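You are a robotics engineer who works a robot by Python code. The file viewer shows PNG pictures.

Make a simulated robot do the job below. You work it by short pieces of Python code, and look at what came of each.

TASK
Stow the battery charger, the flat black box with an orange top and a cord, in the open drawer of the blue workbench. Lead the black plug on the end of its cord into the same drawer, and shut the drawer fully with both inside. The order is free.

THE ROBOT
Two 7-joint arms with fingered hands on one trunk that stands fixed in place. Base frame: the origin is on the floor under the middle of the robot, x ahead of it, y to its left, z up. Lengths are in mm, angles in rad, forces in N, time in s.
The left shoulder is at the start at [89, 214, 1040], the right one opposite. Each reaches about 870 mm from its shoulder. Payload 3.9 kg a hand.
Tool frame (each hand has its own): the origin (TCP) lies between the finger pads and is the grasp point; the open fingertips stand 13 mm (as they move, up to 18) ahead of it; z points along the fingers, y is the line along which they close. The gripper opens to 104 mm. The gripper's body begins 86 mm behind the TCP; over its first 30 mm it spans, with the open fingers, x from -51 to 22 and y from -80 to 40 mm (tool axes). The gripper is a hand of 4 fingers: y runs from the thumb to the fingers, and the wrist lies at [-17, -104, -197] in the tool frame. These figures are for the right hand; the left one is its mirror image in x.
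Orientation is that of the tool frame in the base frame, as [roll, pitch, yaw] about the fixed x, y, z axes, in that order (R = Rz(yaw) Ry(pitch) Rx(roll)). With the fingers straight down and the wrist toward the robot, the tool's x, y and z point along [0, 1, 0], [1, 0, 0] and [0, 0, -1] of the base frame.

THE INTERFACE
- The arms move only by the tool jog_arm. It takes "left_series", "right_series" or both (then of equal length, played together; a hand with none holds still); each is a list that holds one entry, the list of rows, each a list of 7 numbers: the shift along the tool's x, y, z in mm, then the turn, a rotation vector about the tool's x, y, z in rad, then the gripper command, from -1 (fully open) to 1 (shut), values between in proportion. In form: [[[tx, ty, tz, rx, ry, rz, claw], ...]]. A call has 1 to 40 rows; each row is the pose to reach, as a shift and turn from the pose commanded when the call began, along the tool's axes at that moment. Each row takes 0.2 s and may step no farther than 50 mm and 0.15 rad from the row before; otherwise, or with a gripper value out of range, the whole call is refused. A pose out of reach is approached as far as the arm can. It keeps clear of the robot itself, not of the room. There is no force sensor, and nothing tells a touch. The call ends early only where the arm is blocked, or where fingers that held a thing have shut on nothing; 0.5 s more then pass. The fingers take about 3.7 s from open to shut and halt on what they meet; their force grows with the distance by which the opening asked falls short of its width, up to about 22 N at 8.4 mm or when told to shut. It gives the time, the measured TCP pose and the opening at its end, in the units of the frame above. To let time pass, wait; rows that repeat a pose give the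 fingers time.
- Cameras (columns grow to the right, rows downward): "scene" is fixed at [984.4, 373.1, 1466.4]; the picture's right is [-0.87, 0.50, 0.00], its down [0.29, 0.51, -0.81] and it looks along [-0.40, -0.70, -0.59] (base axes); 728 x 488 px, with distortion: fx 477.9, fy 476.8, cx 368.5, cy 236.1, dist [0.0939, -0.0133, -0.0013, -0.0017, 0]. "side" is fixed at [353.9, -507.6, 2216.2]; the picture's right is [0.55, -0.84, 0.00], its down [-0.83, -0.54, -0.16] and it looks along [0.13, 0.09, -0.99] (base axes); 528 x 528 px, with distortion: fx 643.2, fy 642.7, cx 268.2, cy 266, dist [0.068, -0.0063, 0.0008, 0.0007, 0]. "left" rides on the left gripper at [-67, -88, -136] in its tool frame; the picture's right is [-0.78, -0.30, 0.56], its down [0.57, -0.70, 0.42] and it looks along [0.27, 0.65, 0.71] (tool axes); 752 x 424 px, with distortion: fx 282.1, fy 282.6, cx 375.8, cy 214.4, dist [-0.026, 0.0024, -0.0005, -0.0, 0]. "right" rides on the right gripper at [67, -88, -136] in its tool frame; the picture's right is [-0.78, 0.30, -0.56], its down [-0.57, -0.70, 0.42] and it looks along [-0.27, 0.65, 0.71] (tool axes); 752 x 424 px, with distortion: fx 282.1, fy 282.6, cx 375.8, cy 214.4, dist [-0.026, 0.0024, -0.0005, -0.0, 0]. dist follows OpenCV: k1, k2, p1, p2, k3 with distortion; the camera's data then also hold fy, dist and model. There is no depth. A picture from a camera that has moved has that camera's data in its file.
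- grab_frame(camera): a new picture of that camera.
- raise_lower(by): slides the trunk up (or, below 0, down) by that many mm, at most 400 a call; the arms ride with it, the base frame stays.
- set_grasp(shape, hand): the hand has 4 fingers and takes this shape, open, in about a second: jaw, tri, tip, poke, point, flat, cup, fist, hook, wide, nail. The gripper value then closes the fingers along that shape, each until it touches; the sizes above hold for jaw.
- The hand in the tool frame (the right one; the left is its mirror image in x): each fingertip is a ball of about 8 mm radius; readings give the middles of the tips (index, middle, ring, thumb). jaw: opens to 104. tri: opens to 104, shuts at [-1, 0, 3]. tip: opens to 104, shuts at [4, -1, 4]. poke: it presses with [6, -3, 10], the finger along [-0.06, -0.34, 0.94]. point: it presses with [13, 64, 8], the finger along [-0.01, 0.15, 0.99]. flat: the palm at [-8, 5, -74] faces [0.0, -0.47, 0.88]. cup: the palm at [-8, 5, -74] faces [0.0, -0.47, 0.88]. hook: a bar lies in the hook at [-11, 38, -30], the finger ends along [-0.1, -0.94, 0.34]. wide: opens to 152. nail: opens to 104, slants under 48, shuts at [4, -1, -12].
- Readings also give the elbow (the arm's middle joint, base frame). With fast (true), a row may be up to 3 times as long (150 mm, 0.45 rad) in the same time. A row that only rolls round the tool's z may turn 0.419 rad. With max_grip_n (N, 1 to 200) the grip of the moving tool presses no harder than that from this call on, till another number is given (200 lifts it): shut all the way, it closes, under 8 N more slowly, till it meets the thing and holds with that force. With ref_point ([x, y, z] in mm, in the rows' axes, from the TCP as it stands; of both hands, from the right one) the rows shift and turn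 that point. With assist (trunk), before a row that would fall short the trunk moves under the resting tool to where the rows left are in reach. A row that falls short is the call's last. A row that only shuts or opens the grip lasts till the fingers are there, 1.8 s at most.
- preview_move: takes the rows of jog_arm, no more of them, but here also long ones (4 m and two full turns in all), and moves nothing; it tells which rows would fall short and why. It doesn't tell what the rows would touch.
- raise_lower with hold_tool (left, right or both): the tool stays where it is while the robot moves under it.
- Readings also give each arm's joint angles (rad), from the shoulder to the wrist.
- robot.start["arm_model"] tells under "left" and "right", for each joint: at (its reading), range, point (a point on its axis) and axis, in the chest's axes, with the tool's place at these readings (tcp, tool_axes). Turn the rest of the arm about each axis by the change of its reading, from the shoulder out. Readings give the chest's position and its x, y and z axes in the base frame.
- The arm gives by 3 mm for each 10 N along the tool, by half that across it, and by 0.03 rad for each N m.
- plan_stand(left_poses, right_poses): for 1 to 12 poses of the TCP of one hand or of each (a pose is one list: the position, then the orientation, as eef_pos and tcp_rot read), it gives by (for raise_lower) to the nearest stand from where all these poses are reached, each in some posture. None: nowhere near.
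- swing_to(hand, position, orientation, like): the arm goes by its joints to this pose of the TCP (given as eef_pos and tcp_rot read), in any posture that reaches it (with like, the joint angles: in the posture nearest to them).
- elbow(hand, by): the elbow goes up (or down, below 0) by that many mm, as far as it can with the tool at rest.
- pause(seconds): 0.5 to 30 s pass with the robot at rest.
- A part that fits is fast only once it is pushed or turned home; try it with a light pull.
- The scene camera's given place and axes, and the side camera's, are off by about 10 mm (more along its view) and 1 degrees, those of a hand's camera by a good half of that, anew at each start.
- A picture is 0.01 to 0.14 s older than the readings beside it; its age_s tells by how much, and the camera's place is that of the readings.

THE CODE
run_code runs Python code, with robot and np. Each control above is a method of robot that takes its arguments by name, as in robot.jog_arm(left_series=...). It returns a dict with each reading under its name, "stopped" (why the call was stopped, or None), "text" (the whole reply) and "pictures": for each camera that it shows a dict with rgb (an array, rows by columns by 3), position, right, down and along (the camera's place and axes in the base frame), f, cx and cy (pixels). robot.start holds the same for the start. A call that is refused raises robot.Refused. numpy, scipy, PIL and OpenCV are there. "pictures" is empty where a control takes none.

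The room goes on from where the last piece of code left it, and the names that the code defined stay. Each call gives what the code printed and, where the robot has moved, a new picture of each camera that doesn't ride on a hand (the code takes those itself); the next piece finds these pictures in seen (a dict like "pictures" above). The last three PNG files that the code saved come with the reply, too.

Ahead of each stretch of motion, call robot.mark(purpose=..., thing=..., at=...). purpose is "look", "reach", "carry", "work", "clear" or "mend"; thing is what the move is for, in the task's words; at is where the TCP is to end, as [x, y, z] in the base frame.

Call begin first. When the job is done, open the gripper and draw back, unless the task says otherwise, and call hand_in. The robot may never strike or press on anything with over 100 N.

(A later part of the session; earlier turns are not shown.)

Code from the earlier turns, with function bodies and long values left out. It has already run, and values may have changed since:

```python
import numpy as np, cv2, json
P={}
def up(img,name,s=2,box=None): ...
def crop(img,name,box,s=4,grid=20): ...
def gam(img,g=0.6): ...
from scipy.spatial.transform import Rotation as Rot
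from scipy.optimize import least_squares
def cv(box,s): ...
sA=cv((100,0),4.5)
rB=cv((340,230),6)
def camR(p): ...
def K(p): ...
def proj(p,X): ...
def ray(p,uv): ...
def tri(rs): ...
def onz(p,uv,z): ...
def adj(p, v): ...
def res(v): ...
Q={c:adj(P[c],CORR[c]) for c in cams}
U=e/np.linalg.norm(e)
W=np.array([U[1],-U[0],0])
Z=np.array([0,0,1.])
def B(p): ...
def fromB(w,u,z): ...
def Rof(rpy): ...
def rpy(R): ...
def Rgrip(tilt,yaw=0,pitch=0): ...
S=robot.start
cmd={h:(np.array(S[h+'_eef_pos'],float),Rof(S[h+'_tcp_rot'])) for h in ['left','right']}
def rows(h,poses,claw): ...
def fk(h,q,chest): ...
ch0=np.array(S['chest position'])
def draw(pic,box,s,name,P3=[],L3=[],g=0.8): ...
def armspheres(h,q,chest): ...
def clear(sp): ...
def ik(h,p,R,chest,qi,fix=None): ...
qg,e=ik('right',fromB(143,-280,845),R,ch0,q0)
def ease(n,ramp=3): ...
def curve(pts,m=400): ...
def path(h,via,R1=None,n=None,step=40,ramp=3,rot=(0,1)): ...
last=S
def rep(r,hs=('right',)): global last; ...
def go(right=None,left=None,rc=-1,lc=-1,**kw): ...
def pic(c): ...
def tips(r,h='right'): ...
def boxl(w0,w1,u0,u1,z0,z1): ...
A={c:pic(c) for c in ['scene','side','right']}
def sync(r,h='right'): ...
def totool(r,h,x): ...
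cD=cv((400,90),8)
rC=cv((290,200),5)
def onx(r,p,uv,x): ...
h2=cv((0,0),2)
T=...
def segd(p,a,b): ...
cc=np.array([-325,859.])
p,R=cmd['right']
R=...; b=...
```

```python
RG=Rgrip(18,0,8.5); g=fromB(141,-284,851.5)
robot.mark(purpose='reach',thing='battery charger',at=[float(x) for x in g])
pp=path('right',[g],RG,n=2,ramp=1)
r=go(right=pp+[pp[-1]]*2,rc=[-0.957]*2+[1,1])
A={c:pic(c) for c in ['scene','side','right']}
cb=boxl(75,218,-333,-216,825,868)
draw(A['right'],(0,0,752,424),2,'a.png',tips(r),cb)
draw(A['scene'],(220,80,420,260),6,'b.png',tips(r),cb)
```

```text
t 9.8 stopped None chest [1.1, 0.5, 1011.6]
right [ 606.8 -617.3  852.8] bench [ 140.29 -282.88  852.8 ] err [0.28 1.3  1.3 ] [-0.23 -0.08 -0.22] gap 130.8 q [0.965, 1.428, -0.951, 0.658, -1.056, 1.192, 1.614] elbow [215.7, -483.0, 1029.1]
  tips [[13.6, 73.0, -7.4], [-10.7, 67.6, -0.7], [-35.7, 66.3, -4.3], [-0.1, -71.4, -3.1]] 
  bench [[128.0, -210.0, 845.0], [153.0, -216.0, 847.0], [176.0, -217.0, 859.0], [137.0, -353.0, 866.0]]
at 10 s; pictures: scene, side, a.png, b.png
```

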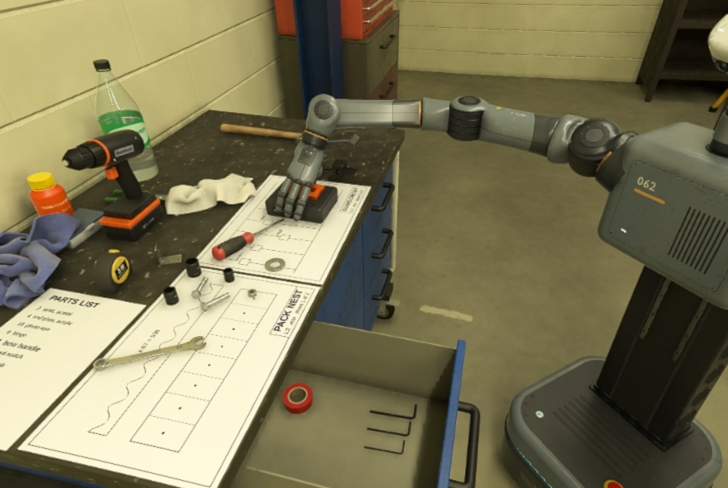

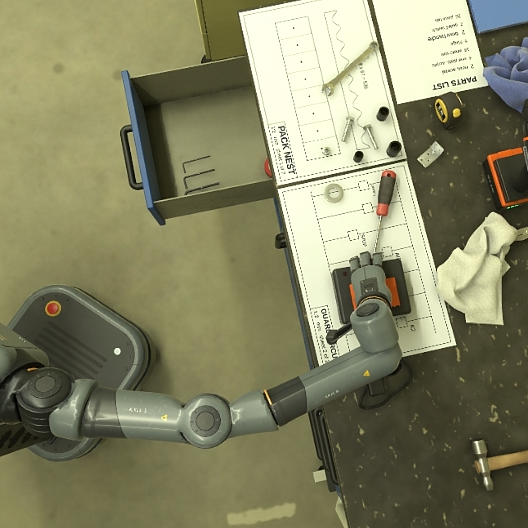

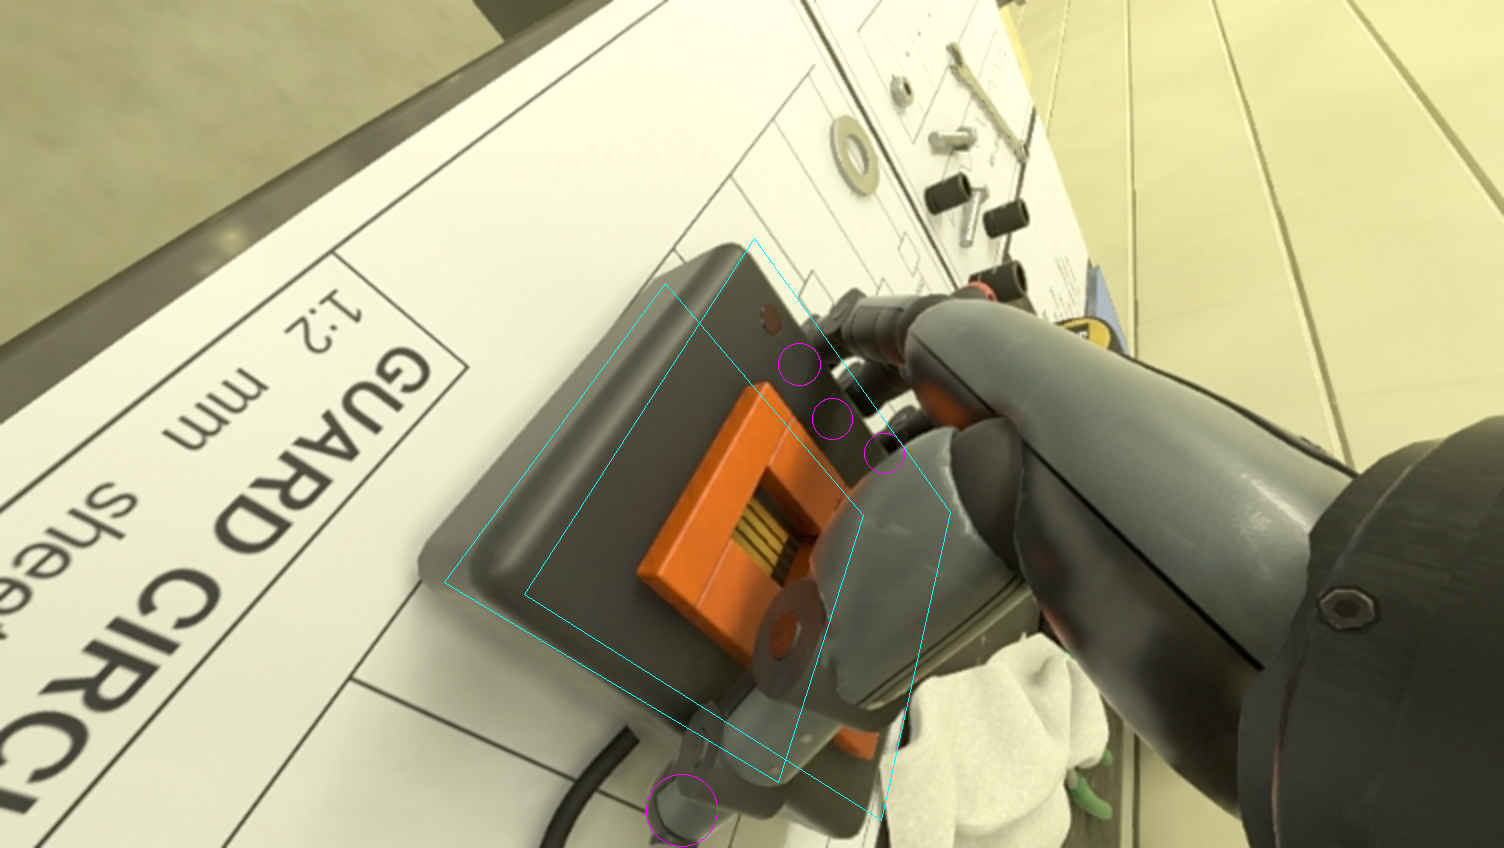

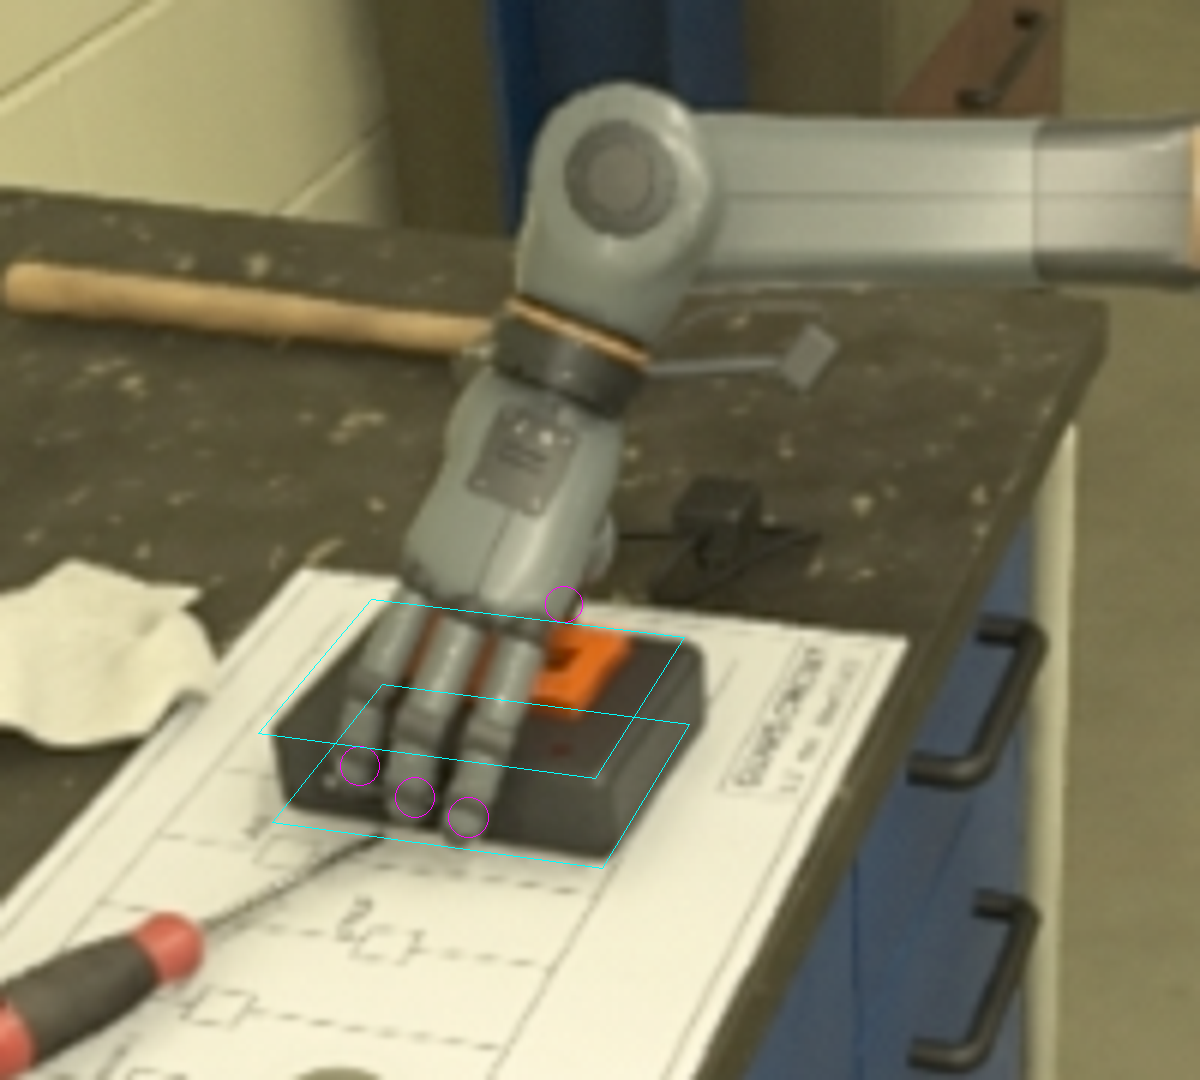

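```python
A3=A; r3=last
crop(gam(A['right']['rgb']),'a.png',(290,140,470,424),5)
crop(gam(A['side']['rgb']),'b.png',(320,235,430,345),10)
```

```text
at 10 s; pictures: a.png, b.png
```

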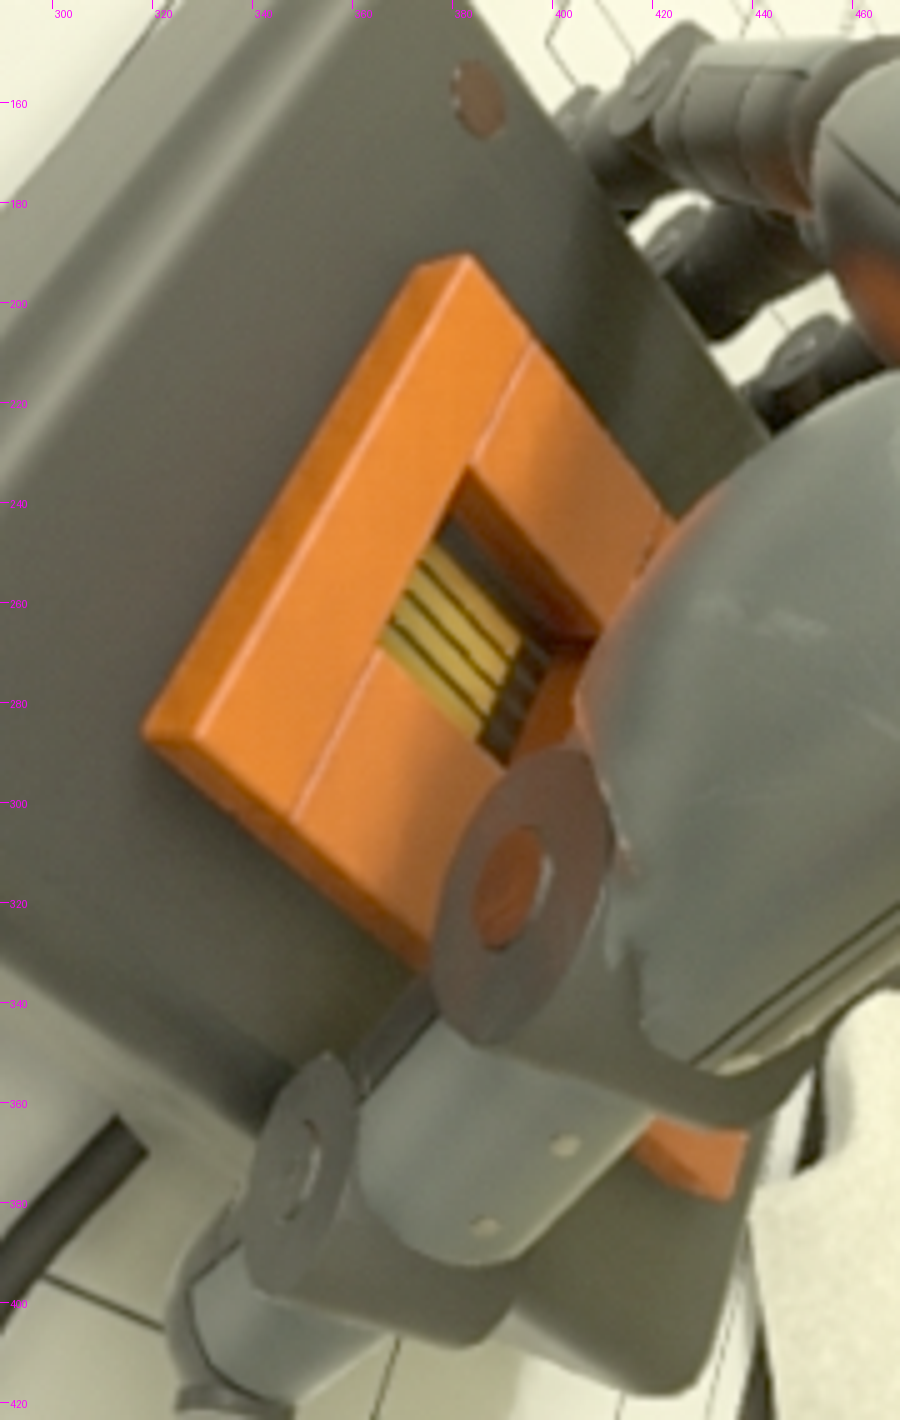

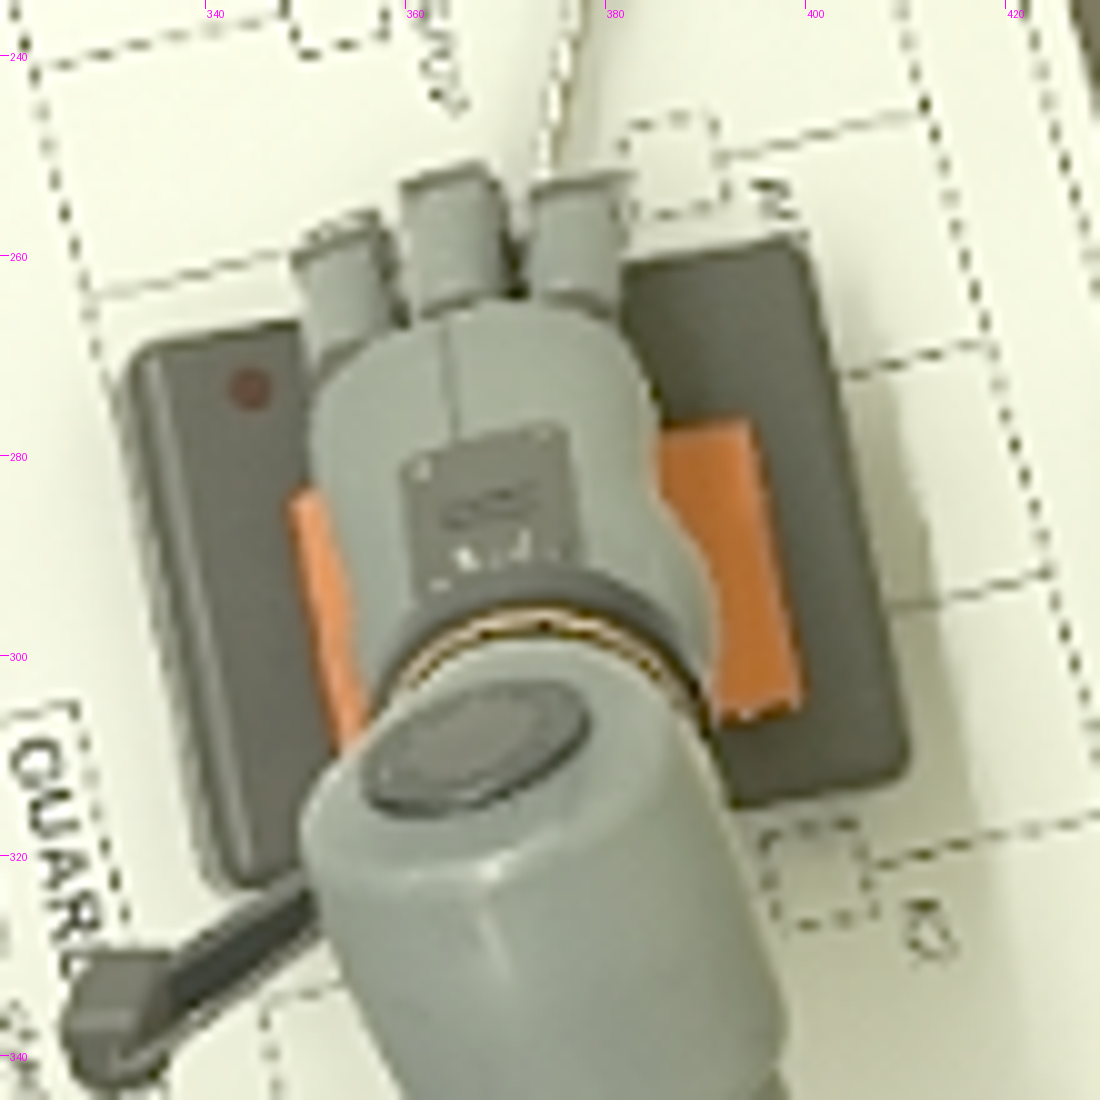

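```python
rD=cv((290,140),5); sD=cv((320,235),10); cE=cv((220,80),6)
# charger model: origin at centre of orange top face; axes w,u,z
def model(L,Wd,h): return dict(t1=[-L/2,Wd/2,0],t2=[L/2,Wd/2,0],t3=[L/2,-Wd/2,0],t4=[-L/2,-Wd/2,0],b1=[-L/2,Wd/2,-h],b4=[-L/2,-Wd/2,-h],b3=[L/2,-Wd/2,-h],b2=[L/2,Wd/2,-h],led=[-51.3,56,-h+.7])
MB=np.c_[W,U,Z]
def fitc(ob,free=False,x0=None):
    def f(v):
        M=model(97.7,60.8,v[6]); R=Rot.from_rotvec(v[3:6]).as_matrix(); r=[]
        for p,n,uv,s in ob: r+=list((proj(p,fromB(*(v[:3]+R@np.array(M[n]))))[0]-uv)/s)
        return np.r_[r,v[3:5]*(0 if free else 500),(v[6]-8)*(5 if free else 0)]
    s=least_squares(f,np.r_[[145,-290,876] if x0 is None else x0,0,0,0,8.],x_scale=[1,1,1,.01,.01,.01,1])
    print('orange top centre',s.x[:3],'rot deg',np.degrees(s.x[3:6]),'step',s.x[6],'res',np.abs(s.fun).max()); return s.x
hr=[(A['right'],n,rD(*q),1) for n,q in dict(t1=(468,253),t4=(196,739),t3=(749,1135),b1=(416,268),b4=(140,737),b3=(730,1200),led=(480,98)).items()]
sd=[(A['side'],n,sD(*q),.5) for n,q in dict(t1=(290,493),t2=(750,419),t3=(804,702),led=(250,389)).items()]
sc=[(A['scene'],n,cE(*q),.7) for n,q in dict(t4=(634,634),t1=(581,703),led=(561,750)).items()]
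fitc(hr); fitc(hr,True); fitc(sd+sc); v=fitc(hr+sd+sc)
print('thumb tip seen',onx(last,A['right'],rD(258,1325),0))
print('key1 bend',B(onz(Q['side'],sA(375,737),596)))
```

```text
orange top centre [ 144.85 -287.36  875.02] rot deg [-0.1  -0.21 -0.36] step 5.767127483830806 res 7.672070796026219
orange top centre [ 146.09 -286.32  875.34] rot deg [ 0.64 -3.12 -0.83] step 7.756206630425824 res 8.018138194277412
orange top centre [ 142.77 -288.55  877.02] rot deg [ 0.   -0.   -2.65] step 8.145026460911453 res 0.7931503617195403
orange top centre [ 144.32 -287.87  875.52] rot deg [-0.11 -0.19 -0.74] step 5.790242293932687 res 8.812528627868915
thumb tip seen [  0.   -71.23  -3.74]
key1 bend [-208.48  172.92  596.  ]
at 10 s; pictures: none, as the robot has not moved
```

```python
hr=[(A['right'],n,rD(*q),1) for n,q in dict(t1=(468,253),t4=(196,739),t3=(730,1200),b1=(416,268),b4=(140,737),led=(480,98)).items()]
vh=fitc(hr); fitc(hr,True); v=fitc(hr+sd+sc); fitc(hr+sd+sc,True)
T=np.array([[12,56,4],[-11,56,5],[-35,56,1],[0,-56,2]])
for tilt,pit in [(20,13),(21,12.5),(22,12)]:
    R=Rgrip(tilt,-2.7,pit); b=np.array([MB.T@R@t for t in T]); g=np.array([139,-326.3,876.5])-b[3]
    print(tilt,pit,g,(b+g).round(1).tolist())
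    for yaw,w,u in [(0,-130,252),(5,-135,253)]:
      for by in [-130,-170]:
        ch=ch0+Z*by; q=qg.copy()
        for j3 in [-1.2,-.5]:
            q,e=ik('right',fromB(w,u,g[2]-230.5),Rgrip(tilt,yaw,pit),ch,q,(2,j3))
            print(yaw,by,q,round(e,1),fk('right',q,ch)[2][3].round(),clear(armspheres('right',q,ch)))
```

```text
orange top centre [ 144.88 -288.73  875.21] rot deg [-0.02  0.01 -2.23] step 8.322977197750483 res 1.8583303689982813
orange top centre [ 144.33 -289.15  875.36] rot deg [-1.11  0.77 -2.4 ] step 8.00013481663311 res 1.33098874834198
orange top centre [ 144.19 -288.98  875.79] rot deg [-0.03  0.03 -2.14] step 8.156894676263379 res 1.8767407395328064
orange top centre [ 143.98 -289.16  875.61] rot deg [-1.08  0.85 -2.29] step 7.992261034080795 res 1.5513505121543858
20 13 [ 145.23 -271.52  866.49] [[142.1, -217.6, 846.9], [164.0, -218.9, 853.8], [185.3, -219.0, 865.7], [139.0, -326.3, 876.5]]
0 -130 [ 1.53  0.13 -1.2   0.03 -1.68  0.93  2.47] 4.0 [ 372. -143.  877.] {'rwall': (62, 10), 'lwall': (89, 2), 'front': (6, 17), 'top': (93, 4)}
0 -130 [ 1.51  0.13 -0.5   0.07 -2.39  0.95  2.47] 3.7 [ 375. -153.  888.] {'rwall': (59, 10), 'lwall': (89, 2), 'front': (6, 17), 'top': (93, 4)}
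0 -170 [ 1.59  0.14 -1.2   0.03 -1.67  1.    2.46] 2.3 [ 373. -143.  856.] {'rwall': (53, 11), 'lwall': (88, 2), 'front': (7, 17), 'top': (92, 4)}
0 -170 [ 1.57  0.14 -0.5   0.06 -2.38  1.02  2.47] 2.0 [ 375. -153.  868.] {'rwall': (50, 11), 'lwall': (87, 2), 'front': (7, 17), 'top': (92, 4)}
5 -130 [ 1.52  0.13 -1.2   0.03 -1.63  0.93  2.35] 1.8 [ 372. -144.  875.] {'rwall': (62, 10), 'lwall': (89, 2), 'front': (8, 17), 'top': (91, 4)}
5 -130 [ 1.5   0.13 -0.5   0.06 -2.33  0.95  2.36] 1.6 [ 375. -153.  888.] {'rwall': (59, 10), 'lwall': (89, 2), 'front': (8, 17), 'top': (91, 4)}
5 -170 [ 1.58  0.15 -1.2   0.03 -1.62  1.    2.36] 0.1 [ 373. -144.  854.] {'rwall': (53, 10), 'lwall': (87, 2), 'front': (9, 17), 'top': (90, 4)}
5 -170 [ 1.57  0.14 -0.5   0.03 -2.31  1.01  2.35] 0.1 [ 375. -150.  869.] {'rwall': (51, 11), 'lwall': (87, 2), 'front': (9, 17), 'top': (90, 4)}
21 12.5 [ 145.24 -271.43  867.01] [[142.3, -217.4, 847.7], [164.1, -218.7, 855.1], [185.1, -218.8, 867.3], [139.0, -326.3, 876.5]]
0 -130 [ 1.53  0.12 -1.2   0.03 -1.69  0.92  2.47] 1.7 [ 372. -142.  877.] {'rwall': (62, 10), 'lwall': (88, 2), 'front': (5, 17), 'top': (95, 4)}
0 -130 [ 1.51  0.12 -0.5   0.07 -2.4   0.95  2.48] 1.4 [ 375. -153.  888.] {'rwall': (59, 10), 'lwall': (88, 2), 'front': (5, 17), 'top': (94, 4)}
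0 -170 [ 1.59  0.15 -1.2   0.05 -1.69  0.99  2.48] 0.0 [ 373. -144.  856.] {'rwall': (53, 10), 'lwall': (86, 2), 'front': (6, 17), 'top': (94, 4)}
0 -170 [ 1.58  0.13 -0.5   0.03 -2.38  1.    2.46] 0.2 [ 374. -148.  871.] {'rwall': (51, 11), 'lwall': (86, 2), 'front': (6, 17), 'top': (94, 4)}
5 -130 [ 1.51  0.17 -1.2   0.12 -1.67  0.93  2.41] 0.0 [ 375. -157.  875.] {'rwall': (61, 10), 'lwall': (89, 2), 'front': (7, 17), 'top': (92, 4)}
5 -130 [ 1.45  0.16 -0.5   0.19 -2.38  0.99  2.41] 0.0 [ 377. -167.  874.] {'rwall': (52, 10), 'lwall': (89, 2), 'front': (7, 17), 'top': (92, 4)}
5 -170 [ 1.55  0.24 -1.2   0.22 -1.68  1.    2.46] 0.0 [ 379. -171.  853.] {'rwall': (52, 10), 'lwall': (89, 2), 'front': (7, 17), 'top': (91, 4)}
5 -170 [ 1.47  0.2  -0.5   0.28 -2.38  1.08  2.44] 0.0 [ 379. -177.  843.] {'rwall': (37, 11), 'lwall': (89, 2), 'front': (7, 17), 'top': (91, 4)}
22 12 [ 145.22 -271.34  867.52] [[142.5, -217.2, 848.6], [164.1, -218.4, 856.3], [184.9, -218.6, 868.9], [139.0, -326.3, 876.5]]
0 -130 [ 1.52  0.16 -1.2   0.12 -1.74  0.92  2.52] 0.0 [ 374. -154.  876.] {'rwall': (61, 10), 'lwall': (88, 2), 'front': (4, 17), 'top': (96, 4)}
0 -130 [ 1.45  0.15 -0.5   0.2  -2.45  0.98  2.52] 0.0 [ 377. -166.  874.] {'rwall': (52, 10), 'lwall': (88, 2), 'front': (4, 17), 'top': (96, 4)}
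0 -170 [ 1.56  0.23 -1.2   0.22 -1.75  0.99  2.57] 0.0 [ 378. -169.  855.] {'rwall': (52, 11), 'lwall': (88, 2), 'front': (4, 17), 'top': (95, 4)}
0 -170 [ 1.47  0.2  -0.5   0.29 -2.45  1.08  2.55] 0.0 [ 379. -176.  843.] {'rwall': (36, 11), 'lwall': (88, 2), 'front': (4, 17), 'top': (95, 4)}
5 -130 [ 1.49  0.23 -1.2   0.25 -1.72  0.92  2.48] 0.0 [ 378. -175.  874.] {'rwall': (60, 10), 'lwall': (90, 2), 'front': (5, 17), 'top': (93, 4)}
5 -130 [ 1.39  0.19 -0.5   0.31 -2.42  1.02  2.46] 0.0 [ 377. -180.  860.] {'rwall': (45, 10), 'lwall': (90, 2), 'front': (5, 17), 'top': (94, 4)}
5 -170 [ 1.54  0.28 -1.2   0.31 -1.72  0.99  2.51] 0.0 [ 380. -184.  853.] {'rwall': (51, 10), 'lwall': (90, 2), 'front': (5, 17), 'top': (93, 4)}
5 -170 [ 1.43  0.22 -0.5   0.37 -2.41  1.1   2.47] 0.0 [ 379. -186.  833.] {'rwall': (32, 11), 'lwall': (90, 2), 'front': (5, 17), 'top': (93, 4)}
at 10 s; pictures: none, as the robot has not moved
```

```python
T=np.array([[12.5,57.5,4],[-11,57.5,5],[-35,57.5,1],[0,-57.5,1.7]])
RG=Rgrip(19,2.8,11); b=np.array([MB.T@RG@t for t in T]); gB=np.array([138,-327.3,876.0])-b[3]; print(gB,(b+gB).round(1))
g=fromB(*gB)
robot.mark(purpose='mend',thing='battery charger',at=[float(x) for x in g])
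cl=lambda gap:1-2*gap/152
p0=cmd['right']
pp=path('right',[fromB(141,-281,868),g+Z*2],RG,n=3,ramp=1)
r=go(right=[p0]+pp+[pp[-1]],rc=[cl(138),cl(138),cl(138),cl(130),cl(111)])
A={c:pic(c) for c in ['scene','side','right']}
draw(A['right'],(270,130,520,424),4.5,'a.png',tips(r))
draw(A['scene'],(220,80,420,260),6,'b.png',tips(r))
```

```text
[ 138.25 -270.45  867.2 ] [[ 128.6 -215.2  849. ]
 [ 151.1 -214.3  855.8]
 [ 172.4 -212.5  867.3]
 [ 138.  -327.3  876. ]]
t 12.9 stopped None chest [1.2, 0.3, 1011.6]
right [ 615.2 -606.2  869.9] bench [ 138.57 -269.07  869.9 ] err [1.2  0.77 0.7 ] [-0.54  0.14 -0.38] gap 112.4 q [1.033, 1.422, -0.972, 0.672, -1.117, 1.223, 1.63] elbow [225.2, -475.8, 1038.1]
  tips [[13.1, 62.8, 1.3], [-10.7, 63.2, 2.8], [-35.4, 64.3, -0.9], [-0.3, -64.1, -0.6]] 
  bench [[127.0, -208.0, 854.0], [150.0, -207.0, 860.0], [172.0, -204.0, 871.0], [138.0, -332.0, 882.0]]
at 13 s; pictures: scene, side, a.png, b.png
```

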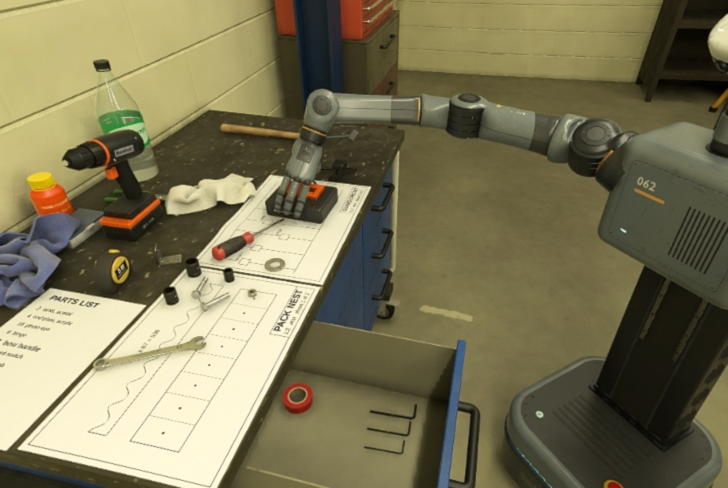

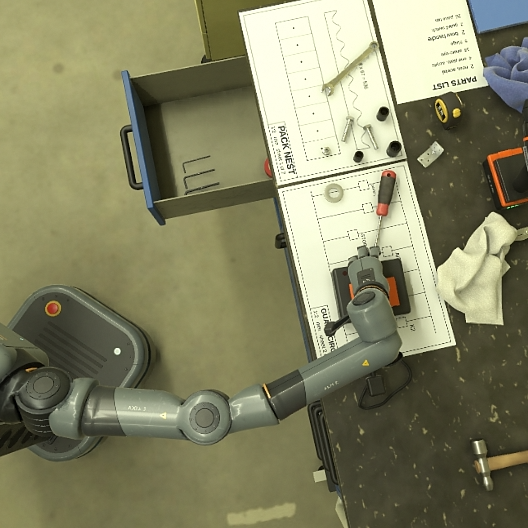

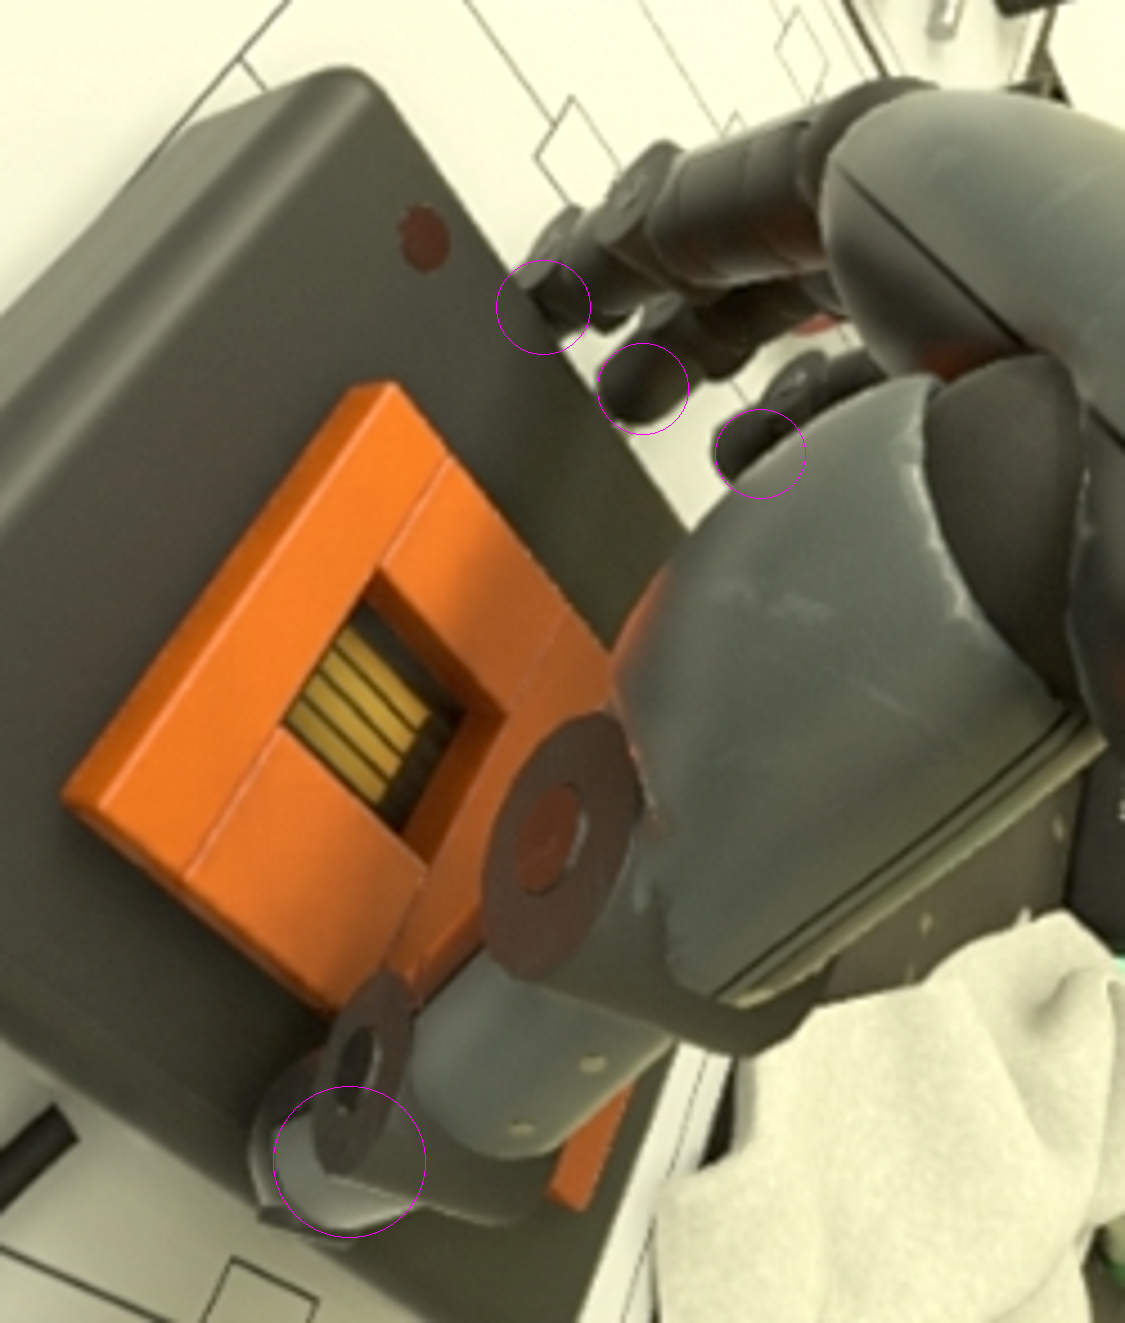

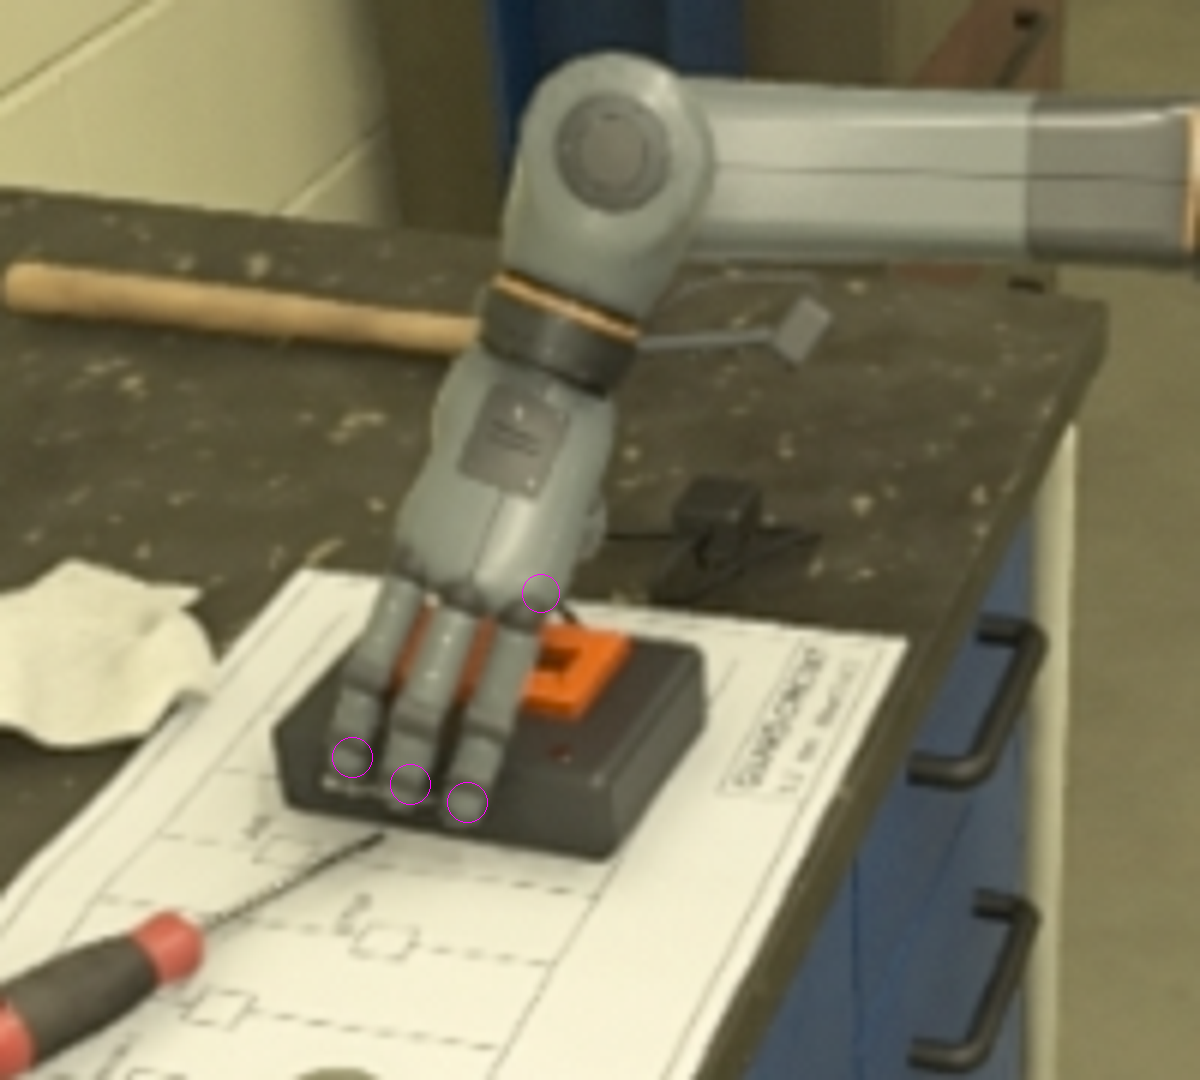

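```python
g2=cmd['right'][0]-Z*3.5-U*1.8
robot.mark(purpose='reach',thing='battery charger',at=[float(x) for x in g2])
r=go(right=[(g2,RG)]*2,rc=[cl(111),1])
A={c:pic(c) for c in ['scene','side','right']}
draw(A['right'],(270,130,520,424),4.5,'a.png',tips(r))
draw(A['scene'],(220,80,420,260),6,'b.png',tips(r))
```

```text
t 14.4 stopped None chest [0.3, 0.9, 1012.1]
right [ 613.  -606.7  867.7] bench [ 137.34 -270.96  867.7 ] err [0.25 1.56 2.  ] [ 0.18 -0.21 -0.36] gap 98.6 q [1.028, 1.429, -0.976, 0.684, -1.124, 1.216, 1.635] elbow [221.2, -476.9, 1039.0]
  tips [[11.8, 53.9, 4.4], [-10.7, 54.6, 3.7], [-34.7, 56.4, 0.1], [-4.5, -60.6, 0.9]] 
  bench [[128.0, -219.0, 850.0], [149.0, -217.0, 858.0], [171.0, -214.0, 869.0], [141.0, -330.0, 880.0]]
at 15 s; pictures: scene, side, a.png, b.png
```

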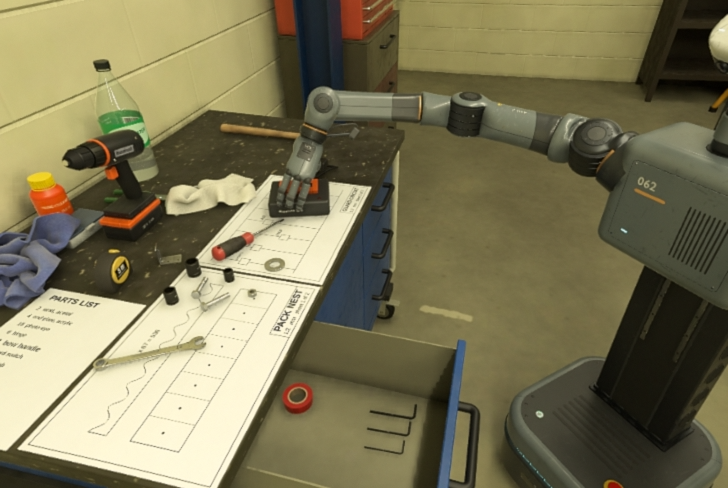

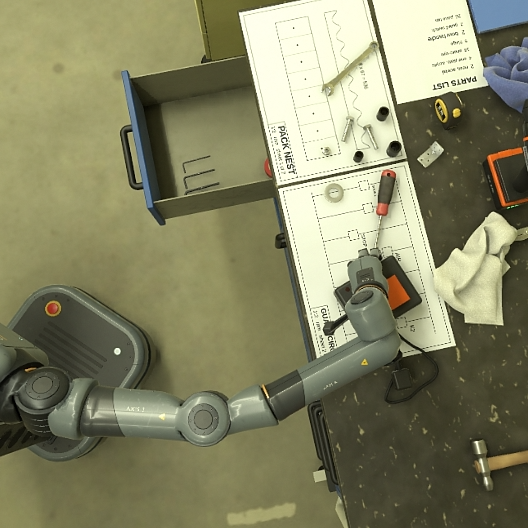

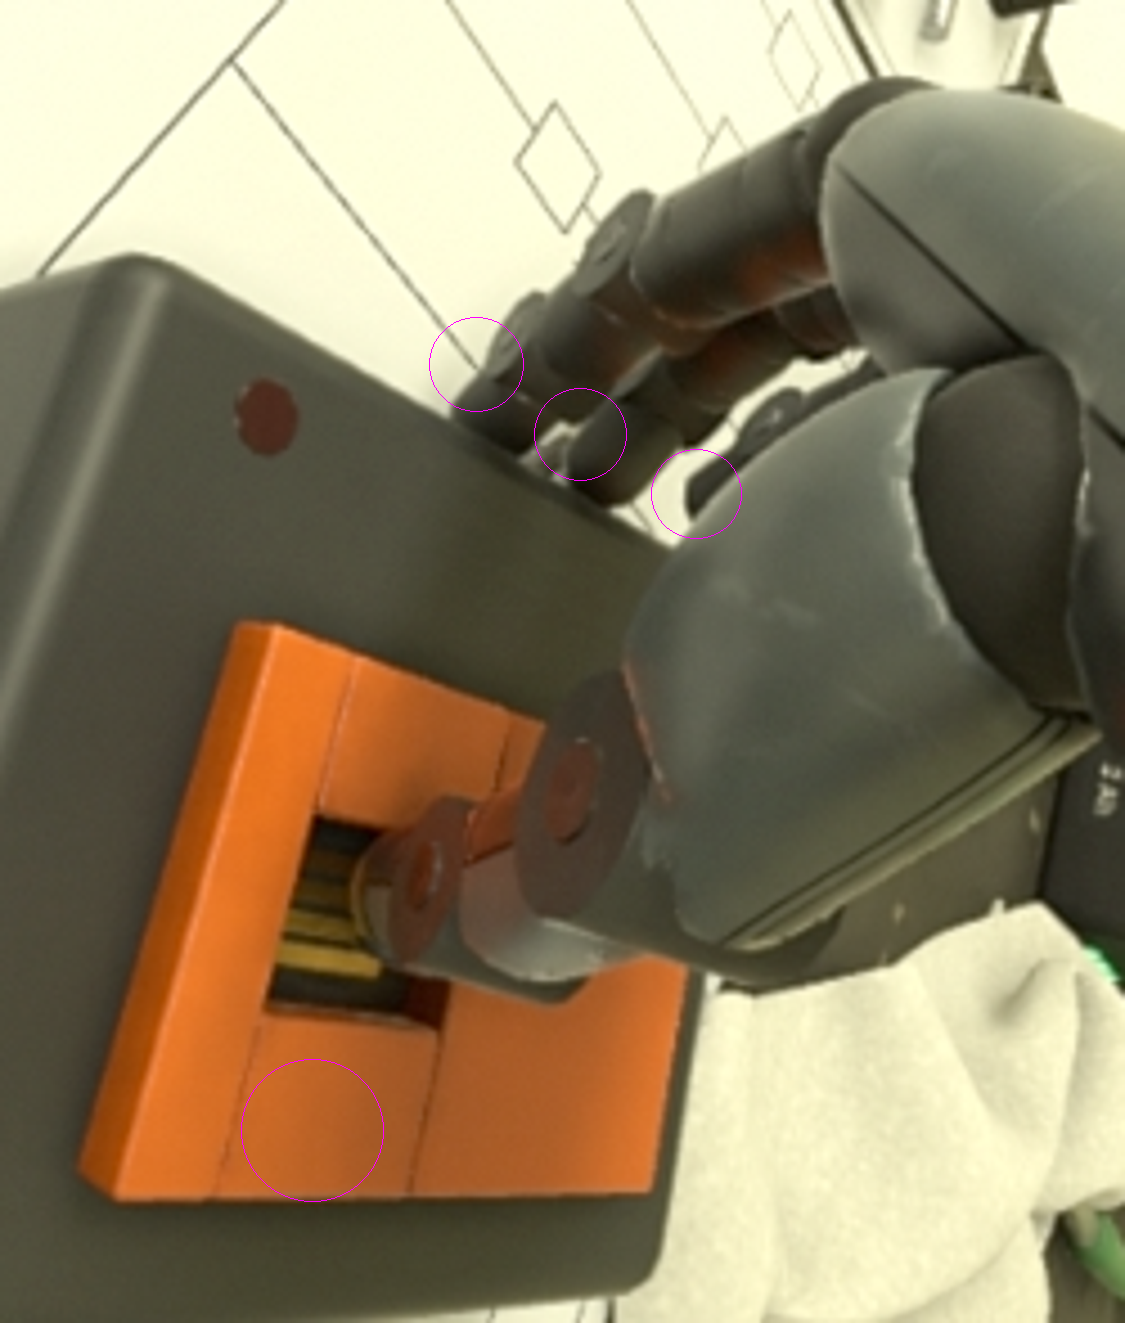

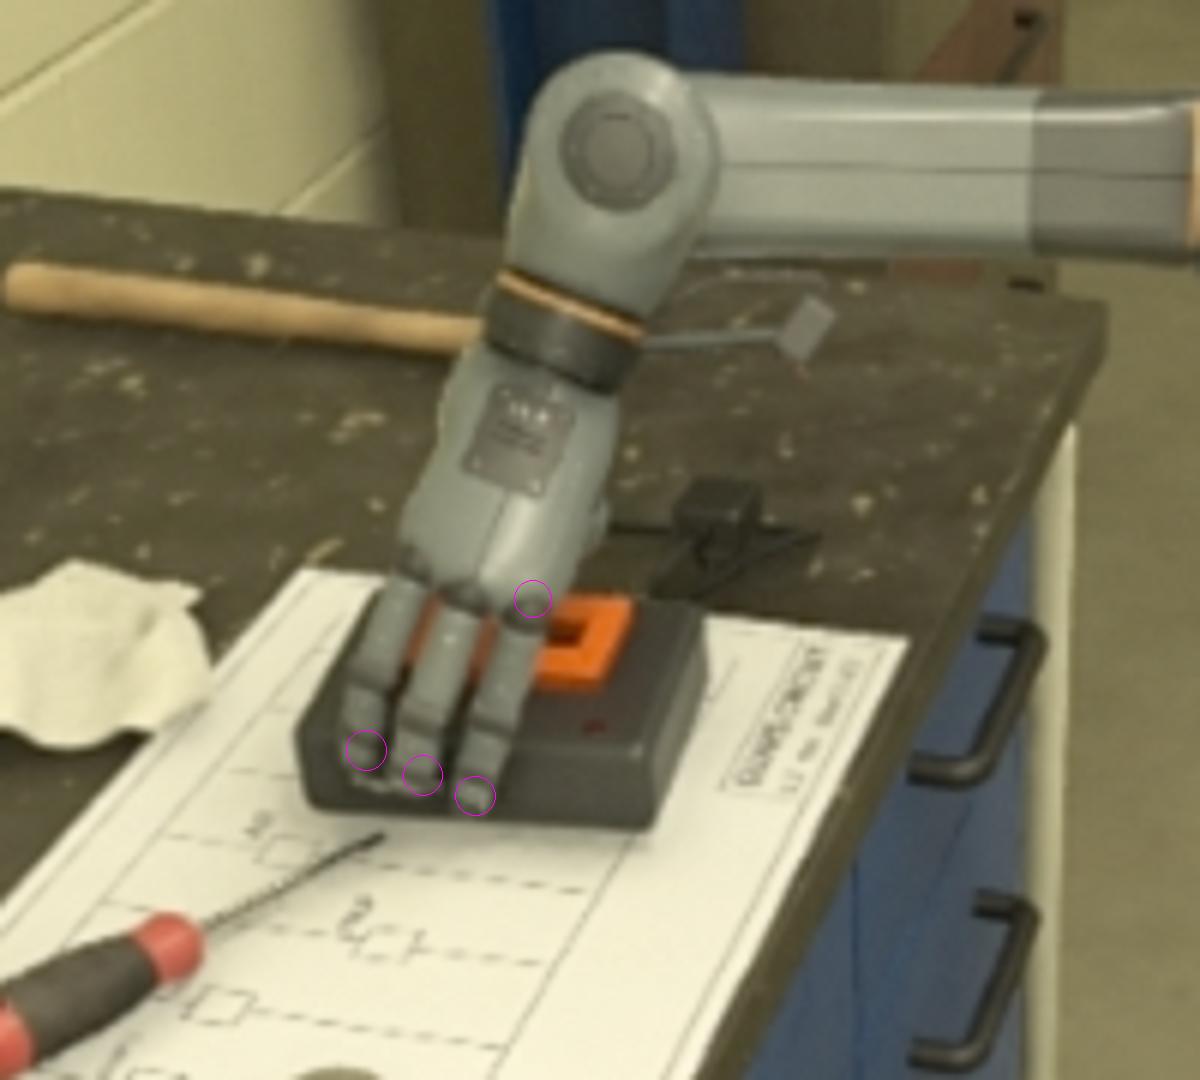

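```python
r=robot.grab_frame(camera='right'); print(r['text'])
A={c:pic(c) for c in ['scene','side','right']}
if 'right_eef_pos' in r: rep(r)
draw(A['right'],(200,130,520,424),4.5,'a.png',tips(last))
draw(A['scene'],(220,80,420,260),6,'b.png',tips(last))
draw(A['side'],(280,210,470,430),6,'c.png',tips(last))
```

```text
taken
at 15 s; pictures: a.png, b.png, c.png
```

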